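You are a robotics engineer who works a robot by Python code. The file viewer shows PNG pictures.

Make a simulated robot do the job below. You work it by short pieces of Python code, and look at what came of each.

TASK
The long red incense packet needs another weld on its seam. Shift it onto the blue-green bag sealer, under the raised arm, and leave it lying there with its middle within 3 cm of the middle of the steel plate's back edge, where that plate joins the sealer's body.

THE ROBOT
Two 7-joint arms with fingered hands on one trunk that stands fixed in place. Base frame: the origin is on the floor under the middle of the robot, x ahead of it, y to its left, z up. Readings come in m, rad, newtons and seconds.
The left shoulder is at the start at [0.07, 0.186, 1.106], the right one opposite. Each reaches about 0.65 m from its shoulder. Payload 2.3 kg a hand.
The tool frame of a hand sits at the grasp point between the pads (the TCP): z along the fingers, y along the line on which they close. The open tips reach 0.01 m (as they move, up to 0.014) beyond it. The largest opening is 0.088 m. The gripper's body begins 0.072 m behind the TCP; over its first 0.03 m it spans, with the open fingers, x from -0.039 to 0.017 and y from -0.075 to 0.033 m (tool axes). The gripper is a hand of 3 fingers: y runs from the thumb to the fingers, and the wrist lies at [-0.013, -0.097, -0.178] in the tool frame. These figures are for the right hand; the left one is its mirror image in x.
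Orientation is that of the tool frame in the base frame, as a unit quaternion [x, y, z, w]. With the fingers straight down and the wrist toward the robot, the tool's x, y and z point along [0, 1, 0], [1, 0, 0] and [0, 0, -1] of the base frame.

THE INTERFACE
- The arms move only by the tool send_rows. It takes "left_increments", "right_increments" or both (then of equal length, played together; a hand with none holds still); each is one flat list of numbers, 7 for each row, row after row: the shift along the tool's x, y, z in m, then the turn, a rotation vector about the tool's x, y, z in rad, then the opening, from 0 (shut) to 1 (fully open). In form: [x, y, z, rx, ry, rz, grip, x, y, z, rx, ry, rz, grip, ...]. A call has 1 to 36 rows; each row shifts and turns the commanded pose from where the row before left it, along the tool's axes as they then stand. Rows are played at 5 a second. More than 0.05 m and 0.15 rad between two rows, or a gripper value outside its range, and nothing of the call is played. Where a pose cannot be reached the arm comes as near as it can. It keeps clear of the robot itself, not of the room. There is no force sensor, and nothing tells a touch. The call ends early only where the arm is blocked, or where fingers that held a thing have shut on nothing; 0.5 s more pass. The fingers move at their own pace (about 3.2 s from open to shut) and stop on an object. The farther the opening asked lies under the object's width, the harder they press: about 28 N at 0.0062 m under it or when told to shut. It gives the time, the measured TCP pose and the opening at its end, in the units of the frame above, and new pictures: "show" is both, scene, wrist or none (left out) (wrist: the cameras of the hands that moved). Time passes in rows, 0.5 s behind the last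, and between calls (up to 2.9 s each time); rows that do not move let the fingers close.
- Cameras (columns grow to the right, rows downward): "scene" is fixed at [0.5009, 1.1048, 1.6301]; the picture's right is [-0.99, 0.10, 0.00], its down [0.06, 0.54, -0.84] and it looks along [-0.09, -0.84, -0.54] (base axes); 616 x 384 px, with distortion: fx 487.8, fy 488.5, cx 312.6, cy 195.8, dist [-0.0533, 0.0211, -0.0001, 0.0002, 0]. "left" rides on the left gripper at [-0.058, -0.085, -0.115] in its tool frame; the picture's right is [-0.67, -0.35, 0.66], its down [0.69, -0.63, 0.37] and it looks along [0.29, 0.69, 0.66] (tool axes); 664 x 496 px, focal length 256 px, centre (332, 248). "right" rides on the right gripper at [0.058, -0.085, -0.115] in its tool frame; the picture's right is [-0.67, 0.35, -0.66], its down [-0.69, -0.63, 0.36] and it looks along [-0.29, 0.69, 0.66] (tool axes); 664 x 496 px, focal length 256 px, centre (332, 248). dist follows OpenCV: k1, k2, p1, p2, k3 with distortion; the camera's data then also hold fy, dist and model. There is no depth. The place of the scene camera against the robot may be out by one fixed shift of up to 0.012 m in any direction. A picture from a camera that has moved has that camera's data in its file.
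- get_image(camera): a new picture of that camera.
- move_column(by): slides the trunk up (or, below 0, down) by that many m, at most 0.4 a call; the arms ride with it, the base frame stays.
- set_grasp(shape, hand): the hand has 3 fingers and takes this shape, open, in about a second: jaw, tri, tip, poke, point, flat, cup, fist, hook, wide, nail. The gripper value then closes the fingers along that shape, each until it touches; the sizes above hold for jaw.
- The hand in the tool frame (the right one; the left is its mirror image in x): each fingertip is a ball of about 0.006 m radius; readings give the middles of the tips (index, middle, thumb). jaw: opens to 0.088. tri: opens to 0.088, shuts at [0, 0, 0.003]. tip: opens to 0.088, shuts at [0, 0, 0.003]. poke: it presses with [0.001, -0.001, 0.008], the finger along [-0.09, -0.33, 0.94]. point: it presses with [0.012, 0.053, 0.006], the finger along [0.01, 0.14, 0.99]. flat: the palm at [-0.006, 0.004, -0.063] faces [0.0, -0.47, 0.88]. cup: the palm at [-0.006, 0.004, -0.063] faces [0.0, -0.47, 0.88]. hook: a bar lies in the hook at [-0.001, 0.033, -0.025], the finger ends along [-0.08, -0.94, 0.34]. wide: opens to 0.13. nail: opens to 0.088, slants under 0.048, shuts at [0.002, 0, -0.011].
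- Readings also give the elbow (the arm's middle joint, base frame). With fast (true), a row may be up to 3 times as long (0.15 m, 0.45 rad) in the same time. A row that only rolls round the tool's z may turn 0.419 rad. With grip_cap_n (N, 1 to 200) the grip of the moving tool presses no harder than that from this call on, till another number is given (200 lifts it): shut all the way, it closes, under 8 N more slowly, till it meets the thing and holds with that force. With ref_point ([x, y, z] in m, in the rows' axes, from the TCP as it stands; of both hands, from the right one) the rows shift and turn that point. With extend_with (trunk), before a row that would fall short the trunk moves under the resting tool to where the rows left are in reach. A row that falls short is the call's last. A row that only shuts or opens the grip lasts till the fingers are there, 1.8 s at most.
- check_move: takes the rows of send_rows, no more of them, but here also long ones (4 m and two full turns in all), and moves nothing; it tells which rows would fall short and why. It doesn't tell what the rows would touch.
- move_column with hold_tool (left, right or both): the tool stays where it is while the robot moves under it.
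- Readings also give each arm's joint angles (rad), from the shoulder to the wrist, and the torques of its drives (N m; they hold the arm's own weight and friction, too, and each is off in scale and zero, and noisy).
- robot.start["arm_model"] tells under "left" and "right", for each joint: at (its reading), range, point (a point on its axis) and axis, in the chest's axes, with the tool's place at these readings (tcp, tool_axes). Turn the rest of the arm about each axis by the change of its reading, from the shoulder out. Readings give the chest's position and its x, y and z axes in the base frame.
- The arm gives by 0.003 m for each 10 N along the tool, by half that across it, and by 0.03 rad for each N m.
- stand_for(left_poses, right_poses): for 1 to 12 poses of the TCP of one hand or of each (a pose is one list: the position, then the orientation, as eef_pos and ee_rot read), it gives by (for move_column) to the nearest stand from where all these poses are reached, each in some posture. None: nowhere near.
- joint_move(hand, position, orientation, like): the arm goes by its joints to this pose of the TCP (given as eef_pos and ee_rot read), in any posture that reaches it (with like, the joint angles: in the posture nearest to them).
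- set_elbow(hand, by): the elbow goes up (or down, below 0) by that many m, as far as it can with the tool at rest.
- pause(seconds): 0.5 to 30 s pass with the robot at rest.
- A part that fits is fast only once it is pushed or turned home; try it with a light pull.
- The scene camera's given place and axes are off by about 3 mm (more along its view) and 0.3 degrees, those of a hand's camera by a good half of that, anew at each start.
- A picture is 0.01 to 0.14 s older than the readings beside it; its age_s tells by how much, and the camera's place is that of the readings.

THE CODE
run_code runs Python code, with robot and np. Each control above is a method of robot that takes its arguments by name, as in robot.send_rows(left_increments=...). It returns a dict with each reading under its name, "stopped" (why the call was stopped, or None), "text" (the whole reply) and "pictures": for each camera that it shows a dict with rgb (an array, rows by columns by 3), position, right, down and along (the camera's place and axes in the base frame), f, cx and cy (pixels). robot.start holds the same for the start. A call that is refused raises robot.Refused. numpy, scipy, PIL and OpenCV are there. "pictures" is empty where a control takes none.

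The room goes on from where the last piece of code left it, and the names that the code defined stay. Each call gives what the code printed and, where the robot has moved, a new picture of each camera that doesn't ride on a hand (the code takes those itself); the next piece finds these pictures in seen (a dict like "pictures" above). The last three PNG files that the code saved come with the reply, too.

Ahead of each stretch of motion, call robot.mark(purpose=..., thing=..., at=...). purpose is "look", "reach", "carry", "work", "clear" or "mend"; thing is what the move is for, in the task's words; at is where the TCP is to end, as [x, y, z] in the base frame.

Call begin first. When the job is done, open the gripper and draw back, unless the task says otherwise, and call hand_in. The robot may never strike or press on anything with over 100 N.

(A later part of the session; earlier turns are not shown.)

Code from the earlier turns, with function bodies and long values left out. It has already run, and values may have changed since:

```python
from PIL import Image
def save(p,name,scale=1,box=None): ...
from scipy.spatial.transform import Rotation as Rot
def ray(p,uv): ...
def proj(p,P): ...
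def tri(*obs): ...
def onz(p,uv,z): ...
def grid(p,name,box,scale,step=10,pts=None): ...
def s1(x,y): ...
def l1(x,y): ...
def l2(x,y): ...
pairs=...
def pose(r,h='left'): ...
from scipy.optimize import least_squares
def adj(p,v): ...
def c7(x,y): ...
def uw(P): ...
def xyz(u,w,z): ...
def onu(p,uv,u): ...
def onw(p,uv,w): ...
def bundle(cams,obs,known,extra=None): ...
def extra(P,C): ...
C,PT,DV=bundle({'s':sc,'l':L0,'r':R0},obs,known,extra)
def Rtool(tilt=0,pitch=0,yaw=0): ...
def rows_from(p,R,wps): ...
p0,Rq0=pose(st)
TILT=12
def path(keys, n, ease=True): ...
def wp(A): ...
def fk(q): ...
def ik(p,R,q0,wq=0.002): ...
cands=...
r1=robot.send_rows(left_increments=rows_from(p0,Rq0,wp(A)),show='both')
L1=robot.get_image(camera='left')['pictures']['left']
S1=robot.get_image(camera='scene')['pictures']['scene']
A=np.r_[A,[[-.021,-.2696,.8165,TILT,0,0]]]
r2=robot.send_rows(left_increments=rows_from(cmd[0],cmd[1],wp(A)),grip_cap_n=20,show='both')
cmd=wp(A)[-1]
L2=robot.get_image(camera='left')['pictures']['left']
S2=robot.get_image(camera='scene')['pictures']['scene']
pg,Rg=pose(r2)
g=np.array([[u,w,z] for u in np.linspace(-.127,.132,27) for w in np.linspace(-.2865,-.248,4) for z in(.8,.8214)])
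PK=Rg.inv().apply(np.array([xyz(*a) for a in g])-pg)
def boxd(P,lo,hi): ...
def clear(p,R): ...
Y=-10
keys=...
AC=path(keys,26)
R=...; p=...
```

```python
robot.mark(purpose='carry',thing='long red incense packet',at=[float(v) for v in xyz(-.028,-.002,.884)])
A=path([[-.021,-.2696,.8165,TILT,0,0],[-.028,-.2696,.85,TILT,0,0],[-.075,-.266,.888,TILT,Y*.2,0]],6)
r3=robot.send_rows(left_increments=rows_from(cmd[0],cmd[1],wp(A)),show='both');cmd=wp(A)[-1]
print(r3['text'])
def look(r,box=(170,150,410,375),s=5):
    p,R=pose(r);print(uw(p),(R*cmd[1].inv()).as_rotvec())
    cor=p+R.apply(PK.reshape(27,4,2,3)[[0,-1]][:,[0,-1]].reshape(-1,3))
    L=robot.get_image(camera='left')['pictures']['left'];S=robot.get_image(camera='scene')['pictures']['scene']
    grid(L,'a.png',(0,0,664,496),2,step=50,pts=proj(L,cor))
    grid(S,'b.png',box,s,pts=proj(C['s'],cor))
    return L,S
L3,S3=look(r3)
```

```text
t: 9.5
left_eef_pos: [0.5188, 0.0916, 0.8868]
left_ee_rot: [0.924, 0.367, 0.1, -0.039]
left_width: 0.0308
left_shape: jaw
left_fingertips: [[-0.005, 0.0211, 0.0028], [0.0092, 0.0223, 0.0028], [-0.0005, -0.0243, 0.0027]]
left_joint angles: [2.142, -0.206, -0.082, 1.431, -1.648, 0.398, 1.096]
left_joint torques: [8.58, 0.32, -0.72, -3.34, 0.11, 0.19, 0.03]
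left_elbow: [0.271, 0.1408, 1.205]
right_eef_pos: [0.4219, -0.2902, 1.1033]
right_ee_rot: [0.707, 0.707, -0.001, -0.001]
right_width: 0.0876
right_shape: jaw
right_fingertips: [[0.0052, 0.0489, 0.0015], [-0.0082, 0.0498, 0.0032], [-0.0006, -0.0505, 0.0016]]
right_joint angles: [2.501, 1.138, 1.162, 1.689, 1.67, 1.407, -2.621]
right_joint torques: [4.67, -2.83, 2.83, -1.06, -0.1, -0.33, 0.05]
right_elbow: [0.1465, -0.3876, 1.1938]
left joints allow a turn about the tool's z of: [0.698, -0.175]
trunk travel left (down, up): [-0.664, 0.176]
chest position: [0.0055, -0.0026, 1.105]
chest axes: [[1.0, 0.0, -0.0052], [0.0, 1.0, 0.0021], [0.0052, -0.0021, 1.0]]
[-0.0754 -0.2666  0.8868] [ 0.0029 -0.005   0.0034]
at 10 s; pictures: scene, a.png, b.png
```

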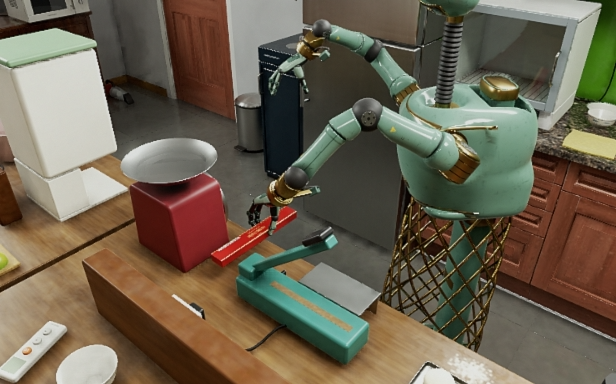

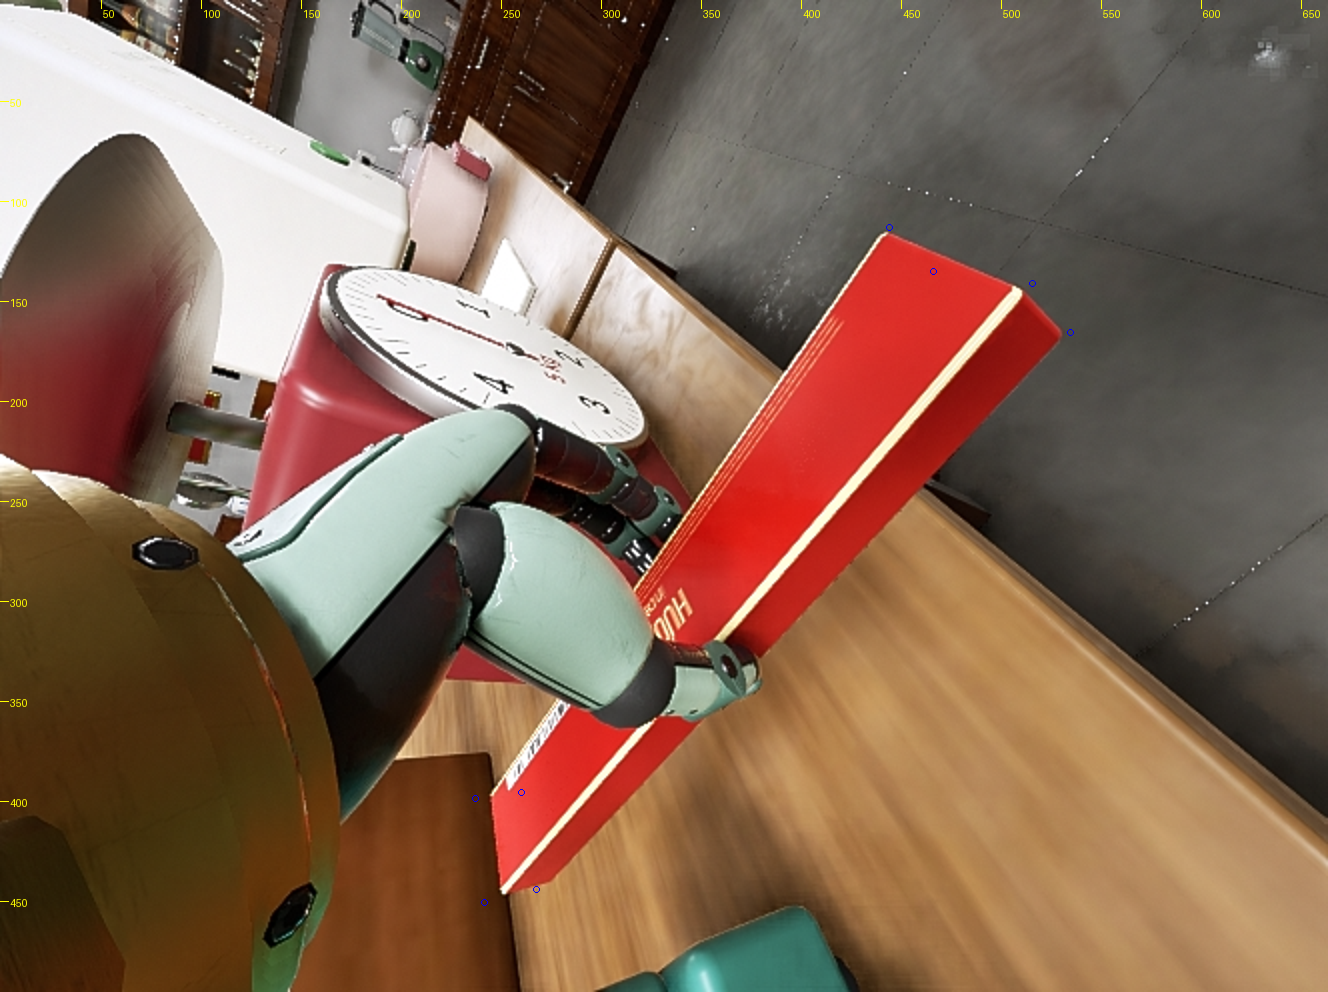

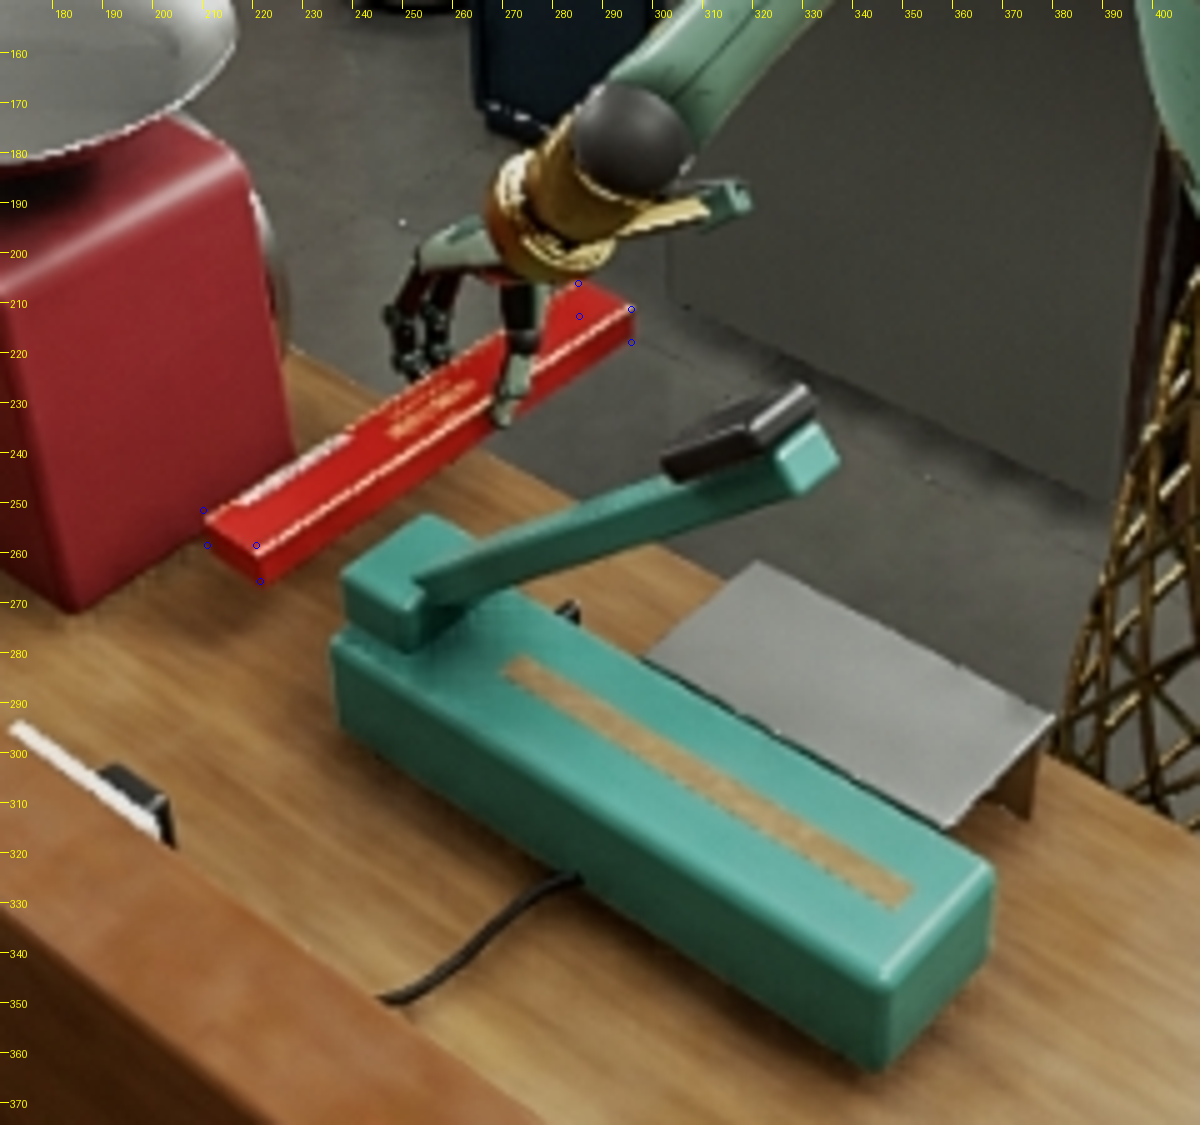

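```python
def redmask(p):
    a=p['rgb'].astype(int);return (a[...,0]>120)&(a[...,0]>3.0*a[...,1])&(a[...,0]>3.0*a[...,2])
L3b=robot.get_image(camera='left')['pictures']['left']
ims=[r2['pictures']['left'],r3['pictures']['left'],L3,L3b]
row=[np.array(Image.fromarray(p['rgb']).crop((230,385,290,460)).resize((360,450),Image.BICUBIC)) for p in ims]
row2=[np.array(Image.fromarray(p['rgb']).crop((425,100,545,190)).resize((360,270),Image.BICUBIC)) for p in ims]
Image.fromarray(np.vstack([np.hstack(row),np.hstack(row2)])).save('a.png')
PKc=PK.reshape(27,4,2,3)
CN={'near_far':PKc[0,0,1],'near_s':PKc[0,-1,1],'near_s_bot':PKc[0,-1,0],'back_far':PKc[-1,0,1],'back_s':PKc[-1,-1,1],'back_s_bot':PKc[-1,-1,0]}
def fitpk(r,L,px):
    p,R=pose(r)
    def f(x):
        P=p+R.apply(Rot.from_rotvec(x[3:]).apply(np.array([CN[k] for k in px]))+x[:3])
        return np.r_[(proj(L,P)-(np.array(list(px.values()))/2-.5)).ravel(),x[:3]/0.002]
    s=least_squares(f,np.zeros(6));print('shift',s.x[:3],'deg',np.degrees(s.x[3:]),'cost',s.cost)
    P=p+R.apply(Rot.from_rotvec(s.x[3:]).apply(np.array(list(CN.values())))+s.x[:3])
    for k,a in zip(CN,P): print('  ',k,uw(a))
fitpk(r2,L2,{'near_far':(889,239),'near_s':(1026,296),'near_s_bot':(1062,345),'back_far':(478,802),'back_s':(490,903),'back_s_bot':(541,888)})
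fitpk(r3,L3,{'near_far':(885,232),'near_s':(1022,288),'near_s_bot':(1063,335),'back_far':(491,796),'back_s':(502,894),'back_s_bot':(552,881)})
```

```text
shift [-0.0005  0.0005  0.0027] deg [-0.9131  0.2967 -0.4858] cost 2.8058831927848367
   near_far [-0.1269 -0.2874  0.8184]
   near_s [-0.1271 -0.2489  0.8177]
   near_s_bot [-0.127  -0.2493  0.7963]
   back_far [ 0.1321 -0.2861  0.8197]
   back_s [ 0.1319 -0.2476  0.8191]
   back_s_bot [ 0.132  -0.248   0.7977]
shift [0.0004 0.0011 0.0032] deg [ 0.0427 -1.676   0.1385] cost 2.4458148773257578
   near_far [-0.1794 -0.2823  0.8916]
   near_s [-0.1782 -0.2438  0.8917]
   near_s_bot [-0.1787 -0.2438  0.8703]
   back_far [ 0.0795 -0.2901  0.886 ]
   back_s [ 0.0806 -0.2516  0.886 ]
   back_s_bot [ 0.0802 -0.2516  0.8646]
at 10 s; pictures: a.png
```

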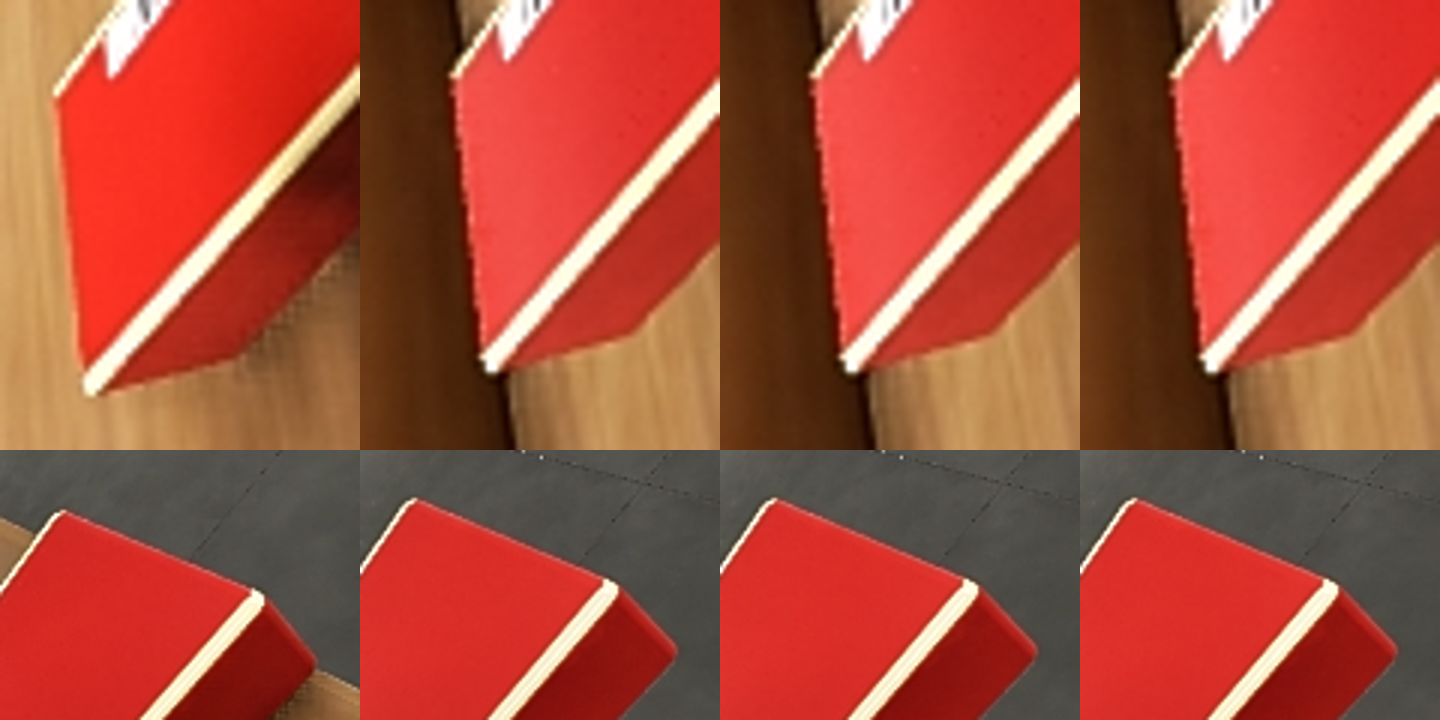

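```python
T2=13.7
keys=[[-.075,-.266,.888,TILT,Y*.2,0],[-.138,-.245,.906,13,Y*.7,0],[-.164,-.183,.909,T2,Y,0],[-.158,-.11,.909,T2,Y,0],[-.125,-.05,.907,T2,Y*.8,0],[-.07,-.012,.903,T2,Y*.3,0],[-.027,-.002,.896,T2,0,0]]
AC=path(keys,22)
print(np.min([clear(p,R) for p,R,_ in wp(AC)],axis=0))
rows=rows_from(cmd[0],cmd[1],wp(AC))
ck=robot.check_move(left_increments=rows)['text'];print(ck)
if ck.startswith('every row'):
    r4=robot.send_rows(left_increments=rows,show='both');cmd=wp(AC)[-1]
    print(r4['text'])
    L4,S4=look(r4,(220,170,440,375))
```

```text
[0.0131 0.0172 0.0194 0.0121 0.0725]
every row is in reach
left fingertips at the last pose, as now bent (base frame): [[0.376, 0.296, 0.891], [0.386, 0.305, 0.894], [0.346, 0.331, 0.892]]
t: 14.8
left_eef_pos: [0.364, 0.313, 0.8967]
left_ee_rot: [0.917, 0.38, 0.11, -0.046]
left_width: 0.0308
left_shape: jaw
left_fingertips: [[-0.005, 0.0211, 0.0028], [0.0092, 0.0223, 0.0028], [-0.0005, -0.0243, 0.0027]]
left_joint angles: [2.456, 0.333, -0.648, 2.053, -1.574, 0.796, 0.187]
left_joint torques: [5.64, -3.15, -0.19, -1.89, 0.23, 0.5, -0.01]
left_elbow: [0.2158, 0.2744, 1.259]
right_eef_pos: [0.4207, -0.2902, 1.1042]
right_ee_rot: [0.707, 0.707, -0.001, -0.001]
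right_width: 0.0876
right_shape: jaw
right_fingertips: [[0.0052, 0.0489, 0.0015], [-0.0082, 0.0498, 0.0032], [-0.0006, -0.0505, 0.0016]]
right_joint angles: [2.498, 1.14, 1.161, 1.684, 1.67, 1.405, -2.628]
right_joint torques: [4.38, -3.22, 2.85, -1.16, -0.1, -0.36, 0.01]
right_elbow: [0.1465, -0.3876, 1.1938]
left joints allow a turn about the tool's z of: [2.793, -6.283]
trunk travel left (down, up): [-0.664, 0.176]
chest position: [0.0053, 0.0012, 1.1062]
chest axes: [[1.0, 0.0, -0.0042], [0.0, 1.0, 0.0002], [0.0042, -0.0002, 1.0]]
[-0.0277 -0.0007  0.8967] [ 0.0005  0.0006 -0.0017]
at 15 s; pictures: scene, a.png, b.png
```

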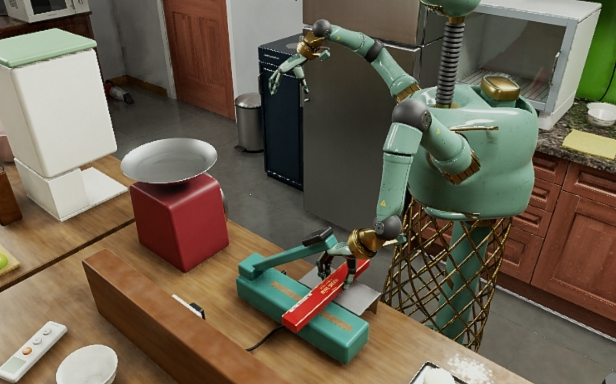

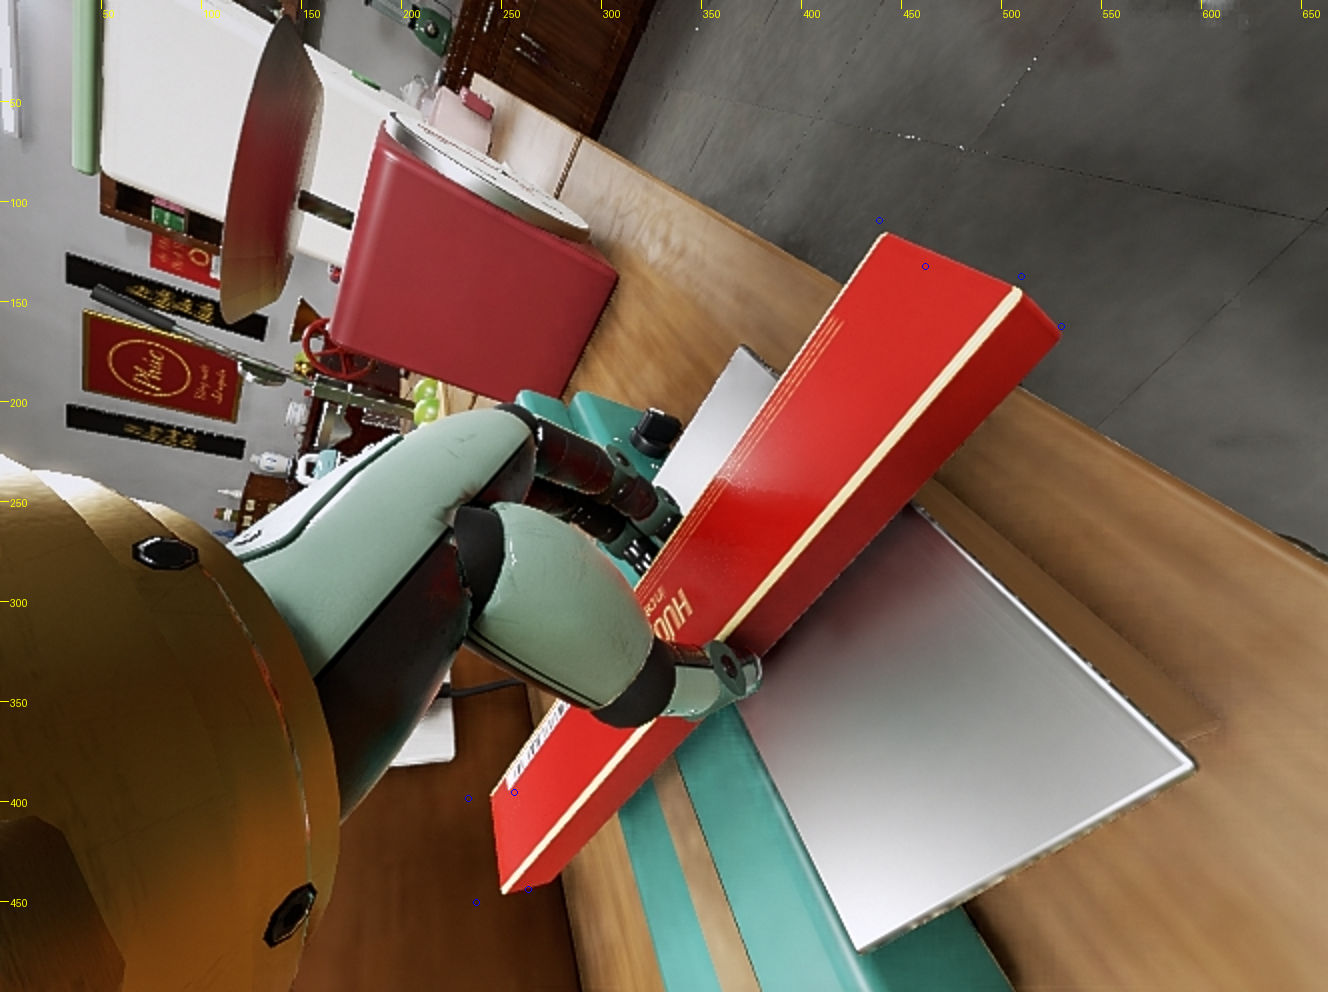

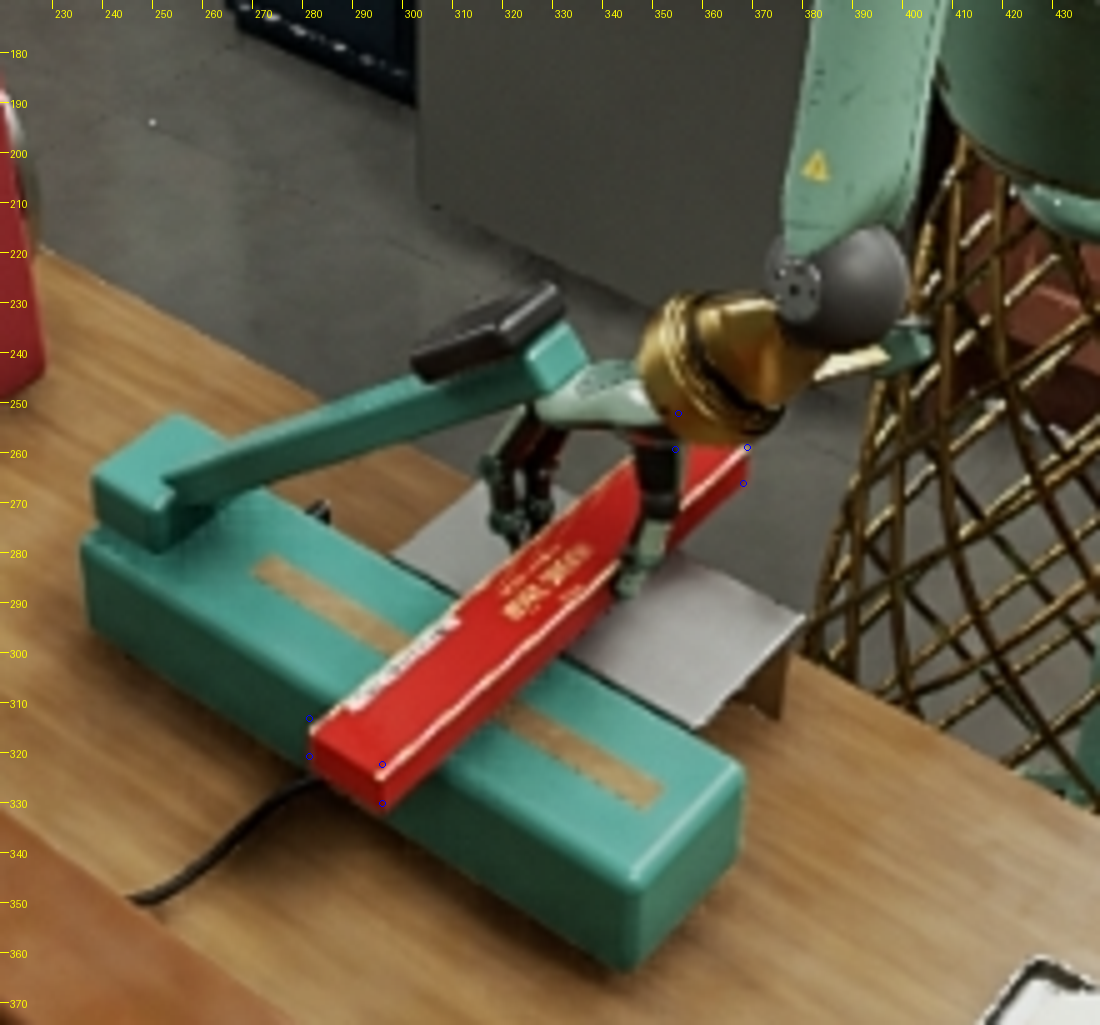

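```python
fitpk(r4,L4,{'near_far':(885,232),'near_s':(1022,288),'near_s_bot':(1062,336),'back_far':(491,796),'back_s':(502,894),'back_s_bot':(552,881)})
for k,q in{'plate_front_hinge':(741,344),'plate_front_free':(1197,765),'plate_back_free':(859,952)}.items():
    q=np.array(q)/2-.5
    P,e=tri((L4,q),(C['s'],pairs[k][0]),(C['l'],pairs[k][1]))
    print(k,uw(P),np.round(e,4),uw(onz(L4,q,.8664)))
for k,(a,b) in{'back_far':((491,796),(311,733)),'back_s':((502,894),(382,779)),'near_s':((1022,288),(748,446))}.items():
    print(k,uw(tri((L4,np.array(a)/2-.5),(C['s'],np.array(b)/5-.5+[220,170]))[0]))
```

```text
shift [-0.0003  0.0003  0.0059] deg [-0.1211 -1.7574  0.1774] cost 6.186805022747015
   near_far [-0.1314 -0.0185  0.8964]
   near_s [-0.1314  0.02    0.8964]
   near_s_bot [-0.1313  0.02    0.875 ]
   back_far [ 0.1276 -0.0189  0.8966]
   back_s [0.1276 0.0196 0.8966]
   back_s_bot [0.1277 0.0196 0.8752]
plate_front_hinge [-0.0853 -0.083   0.8659] [0.0014 0.0008 0.0008] [-0.085  -0.0803  0.8664]
plate_front_free [-0.0856  0.0842  0.8666] [0.0005 0.0003 0.0005] [-0.0851  0.0843  0.8664]
plate_back_free [0.0001 0.0837 0.8656] [0.0005 0.0002 0.0004] [-0.0012  0.084   0.8664]
back_far [ 0.1256 -0.0179  0.8977]
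back_s [0.1257 0.0196 0.8975]
near_s [-0.1307  0.0219  0.901 ]
at 15 s; pictures: none, as the robot has not moved
```

```python
A=np.array([[-.027,-.002,z,T2,0,0] for z in(.891,.886,.8835)])
r5=robot.send_rows(left_increments=rows_from(cmd[0],cmd[1],wp(A)),show='both');cmd=wp(A)[-1]
print(r5['text'])
L5,S5=look(r5,(220,170,440,375))
AW=np.r_[[[-.027,-.002,.8835,T2,0,.75]],path([[-.027,-.002,.8835,T2,0,.75],[-.036,-.002,.92,T2,0,.8],[-.075,.0,.985,T2,0,1]],8)]
print(robot.check_move(left_increments=rows_from(cmd[0],cmd[1],wp(AW)))['text'])
```

```text
t: 15.7
left_eef_pos: [0.3636, 0.3128, 0.8835]
left_ee_rot: [0.917, 0.38, 0.111, -0.047]
left_width: 0.0308
left_shape: jaw
left_fingertips: [[-0.005, 0.0211, 0.0028], [0.0092, 0.0223, 0.0028], [-0.0004, -0.0254, 0.0031]]
left_joint angles: [2.416, 0.36, -0.621, 2.042, -1.529, 0.785, 0.134]
left_joint torques: [4.06, -2.03, -0.12, -0.91, -0.09, 0.1, 0.08]
left_elbow: [0.2216, 0.2804, 1.2457]
right_eef_pos: [0.4207, -0.2903, 1.1039]
right_ee_rot: [0.707, 0.707, -0.001, -0.001]
right_width: 0.0876
right_shape: jaw
right_fingertips: [[0.0052, 0.0489, 0.0015], [-0.0082, 0.0498, 0.0032], [-0.0006, -0.0505, 0.0016]]
right_joint angles: [2.498, 1.14, 1.161, 1.684, 1.67, 1.403, -2.628]
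right_joint torques: [4.31, -3.33, 2.65, -1.2, -0.1, -0.45, 0.01]
right_elbow: [0.1465, -0.3876, 1.1938]
left joints allow a turn about the tool's z of: [2.793, -6.283]
trunk travel left (down, up): [-0.664, 0.176]
chest position: [0.0055, -0.0006, 1.1072]
chest axes: [[1.0, 0.0, -0.0035], [0.0, 1.0, 0.0008], [0.0035, -0.0008, 1.0]]
[-0.0281 -0.0006  0.8835] [ 0.0031 -0.0005 -0.0016]
every row is in reach
left fingertips at the last pose, as now bent (base frame): [[0.34, 0.263, 0.98], [0.35, 0.272, 0.983], [0.311, 0.299, 0.981]]
at 16 s; pictures: scene, a.png, b.png
```

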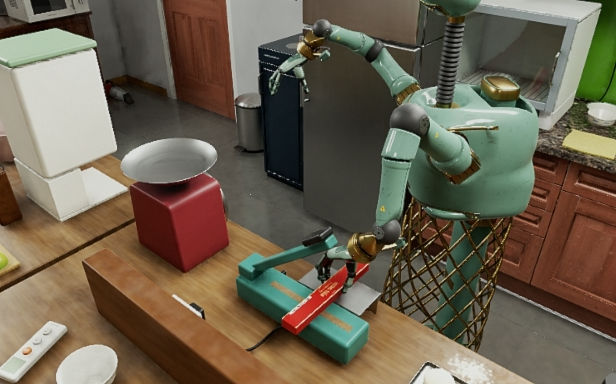

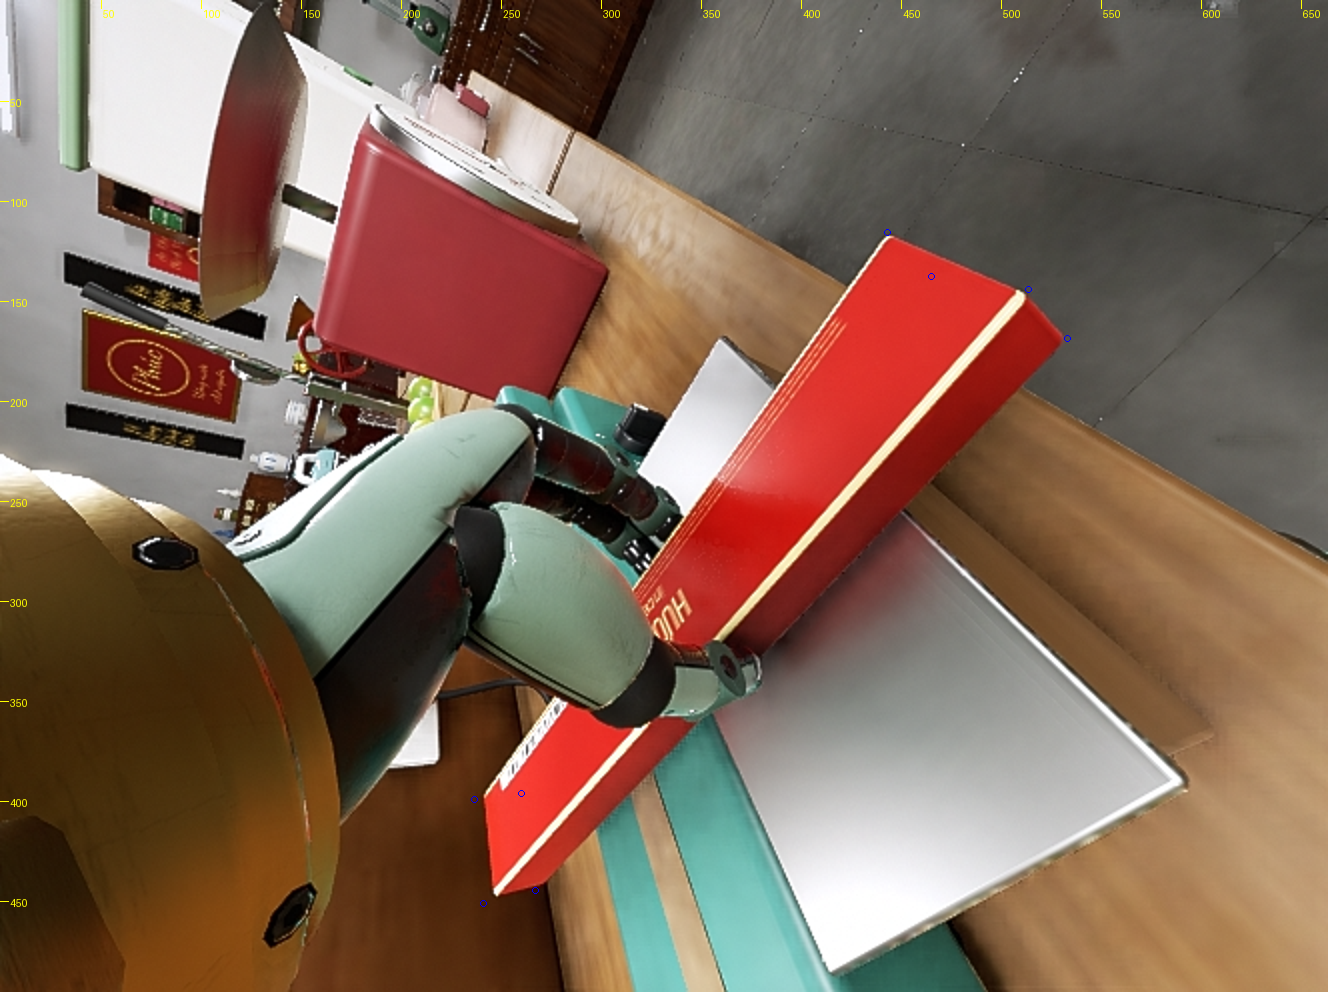

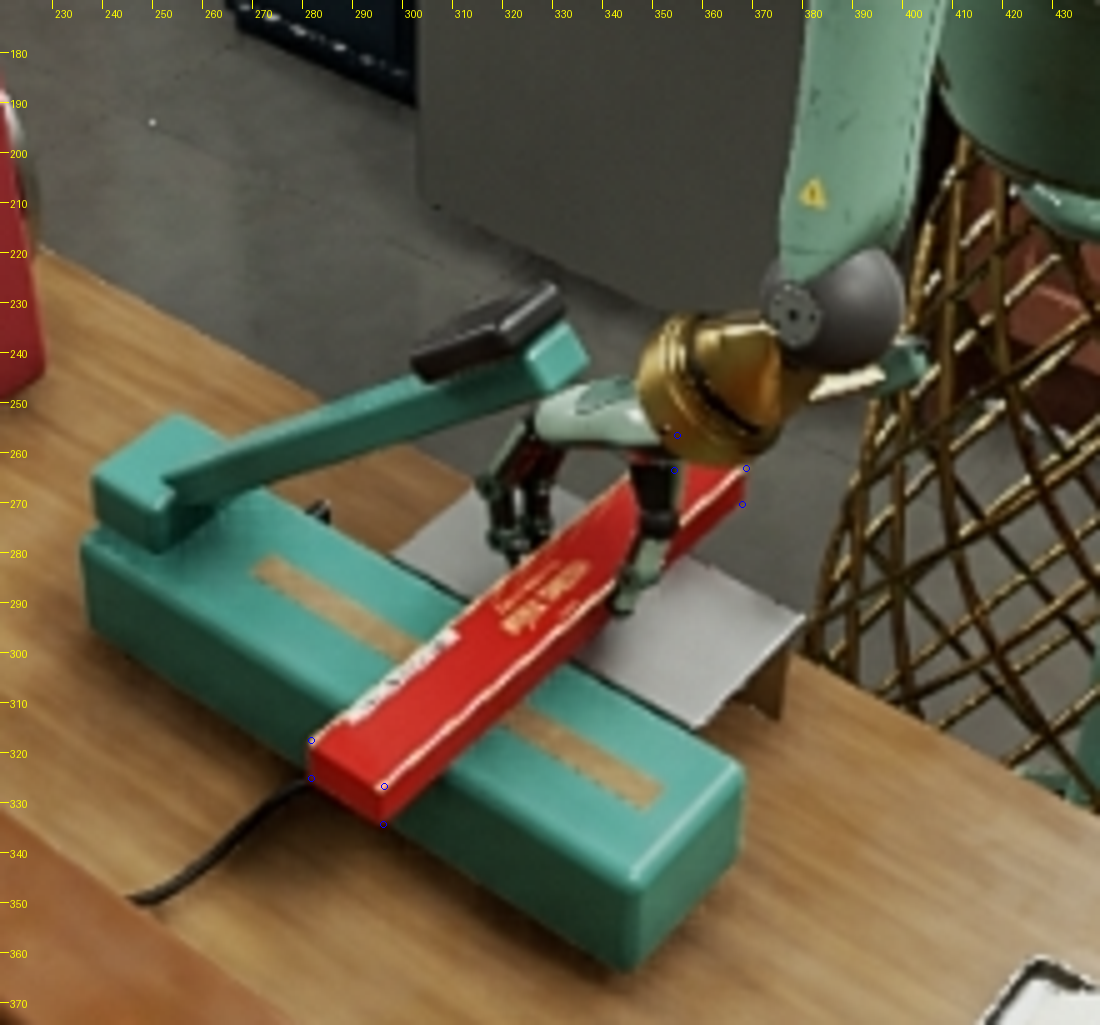

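```python
AW=np.r_[[[-.027,-.002,.8835,T2,0,.72]],path([[-.027,-.002,.8835,T2,0,.72],[-.036,-.002,.92,T2,0,.8],[-.085,.005,1.01,T2,0,1]],9)]
rows=rows_from(cmd[0],cmd[1],wp(AW))
ck=robot.check_move(left_increments=rows)['text'];print(ck)
if ck.startswith('every row'):
    robot.mark(purpose='clear',thing='long red incense packet',at=[float(v) for v in wp(AW)[-1][0]])
    r6=robot.send_rows(left_increments=rows,show='both');cmd=wp(AW)[-1]
    print(r6['text'])
    L6=robot.get_image(camera='left')['pictures']['left'];S6=robot.get_image(camera='scene')['pictures']['scene']
    grid(L6,'a.png',(0,0,664,496),2,step=50)
    grid(S6,'b.png',(185,215,395,375),6,pts=[pairs[k][0] for k in pairs if k.startswith(('plate','strip'))])
```

```text
every row is in reach
left fingertips at the last pose, as now bent (base frame): [[0.329, 0.26, 1.005], [0.34, 0.269, 1.008], [0.3, 0.296, 1.006]]
t: 19.7
left_eef_pos: [0.3171, 0.2768, 1.008]
left_ee_rot: [0.917, 0.38, 0.111, -0.047]
left_width: 0.0822
left_shape: jaw
left_fingertips: [[-0.0052, 0.045, 0.0042], [0.0086, 0.0501, 0.0023], [-0.0001, -0.05, 0.0009]]
left_joint angles: [2.77, -0.155, -0.946, 2.3, -1.833, 1.119, 0.531]
left_joint torques: [3.77, -0.9, -0.85, -2.41, 0.32, 0.29, -0.03]
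left_elbow: [0.1669, 0.1683, 1.3142]
right_eef_pos: [0.4211, -0.2905, 1.1036]
right_ee_rot: [0.707, 0.707, -0.001, -0.001]
right_width: 0.0876
right_shape: jaw
right_fingertips: [[0.0052, 0.0489, 0.0015], [-0.0082, 0.0498, 0.0032], [-0.0006, -0.0505, 0.0016]]
right_joint angles: [2.496, 1.138, 1.161, 1.682, 1.67, 1.403, -2.628]
right_joint torques: [4.69, -3.24, 2.72, -1.06, -0.1, -0.38, 0.03]
right_elbow: [0.146, -0.3851, 1.1911]
left joints allow a turn about the tool's z of: [2.094, -0.349]
trunk travel left (down, up): [-0.664, 0.176]
chest position: [0.0055, -0.0009, 1.1072]
chest axes: [[1.0, 0.0, -0.0035], [0.0, 1.0, 0.0011], [0.0035, -0.0011, 1.0]]
at 20 s; pictures: scene, a.png, b.png
```

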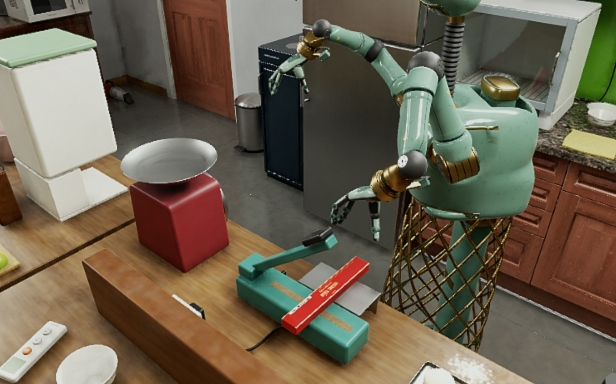

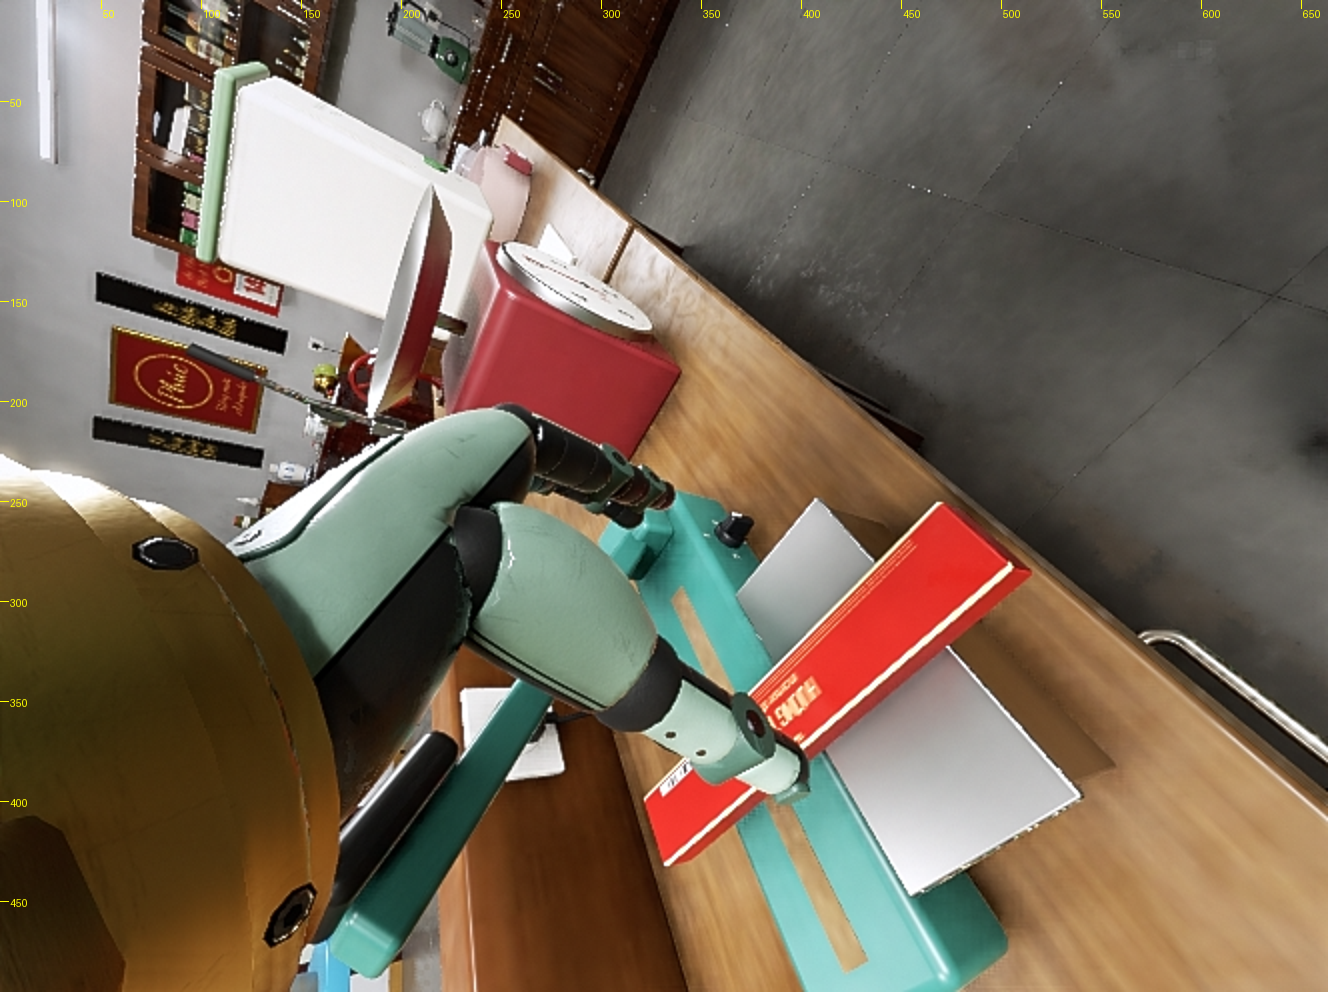

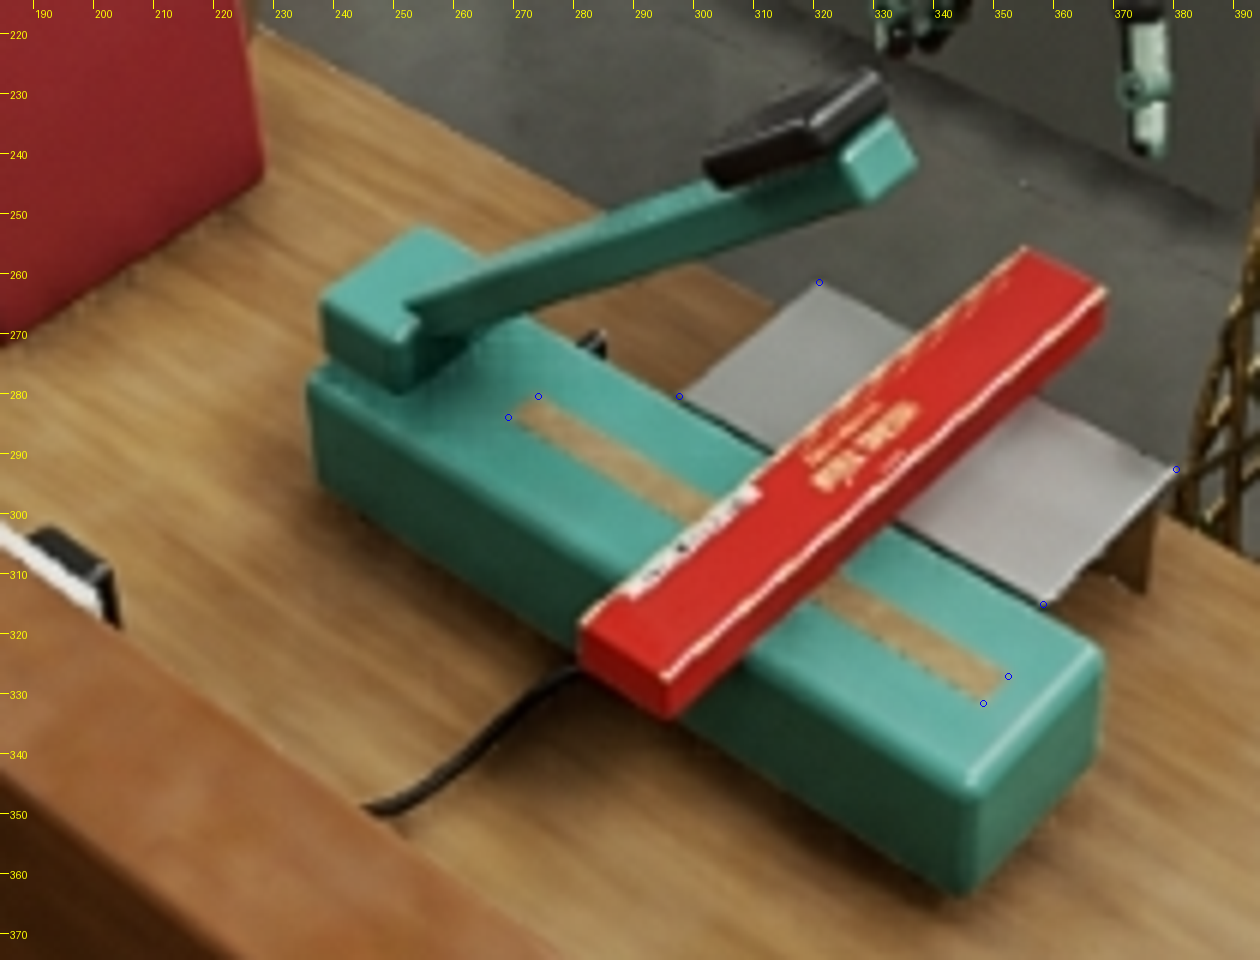

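```python
cs=[uw(tri((L6,np.array(a)/2-.5),(C['s'],s1(*b)))[0]) for a,b in[((940,501),(1025,245)),((1015,566),(1109,289)),((643,798),(577,625)),((667,866),(666,680))]]
print(np.array(cs),np.mean(cs,axis=0))
```

```text
[[-0.1324 -0.0173  0.8899]
 [-0.1326  0.0214  0.8887]
 [ 0.1265 -0.0209  0.8902]
 [ 0.1254  0.0181  0.8893]] [-0.0033  0.0003  0.8895]
at 20 s; pictures: none, as the robot has not moved
```

Request:
hand_in()

```text
Handed in.
```

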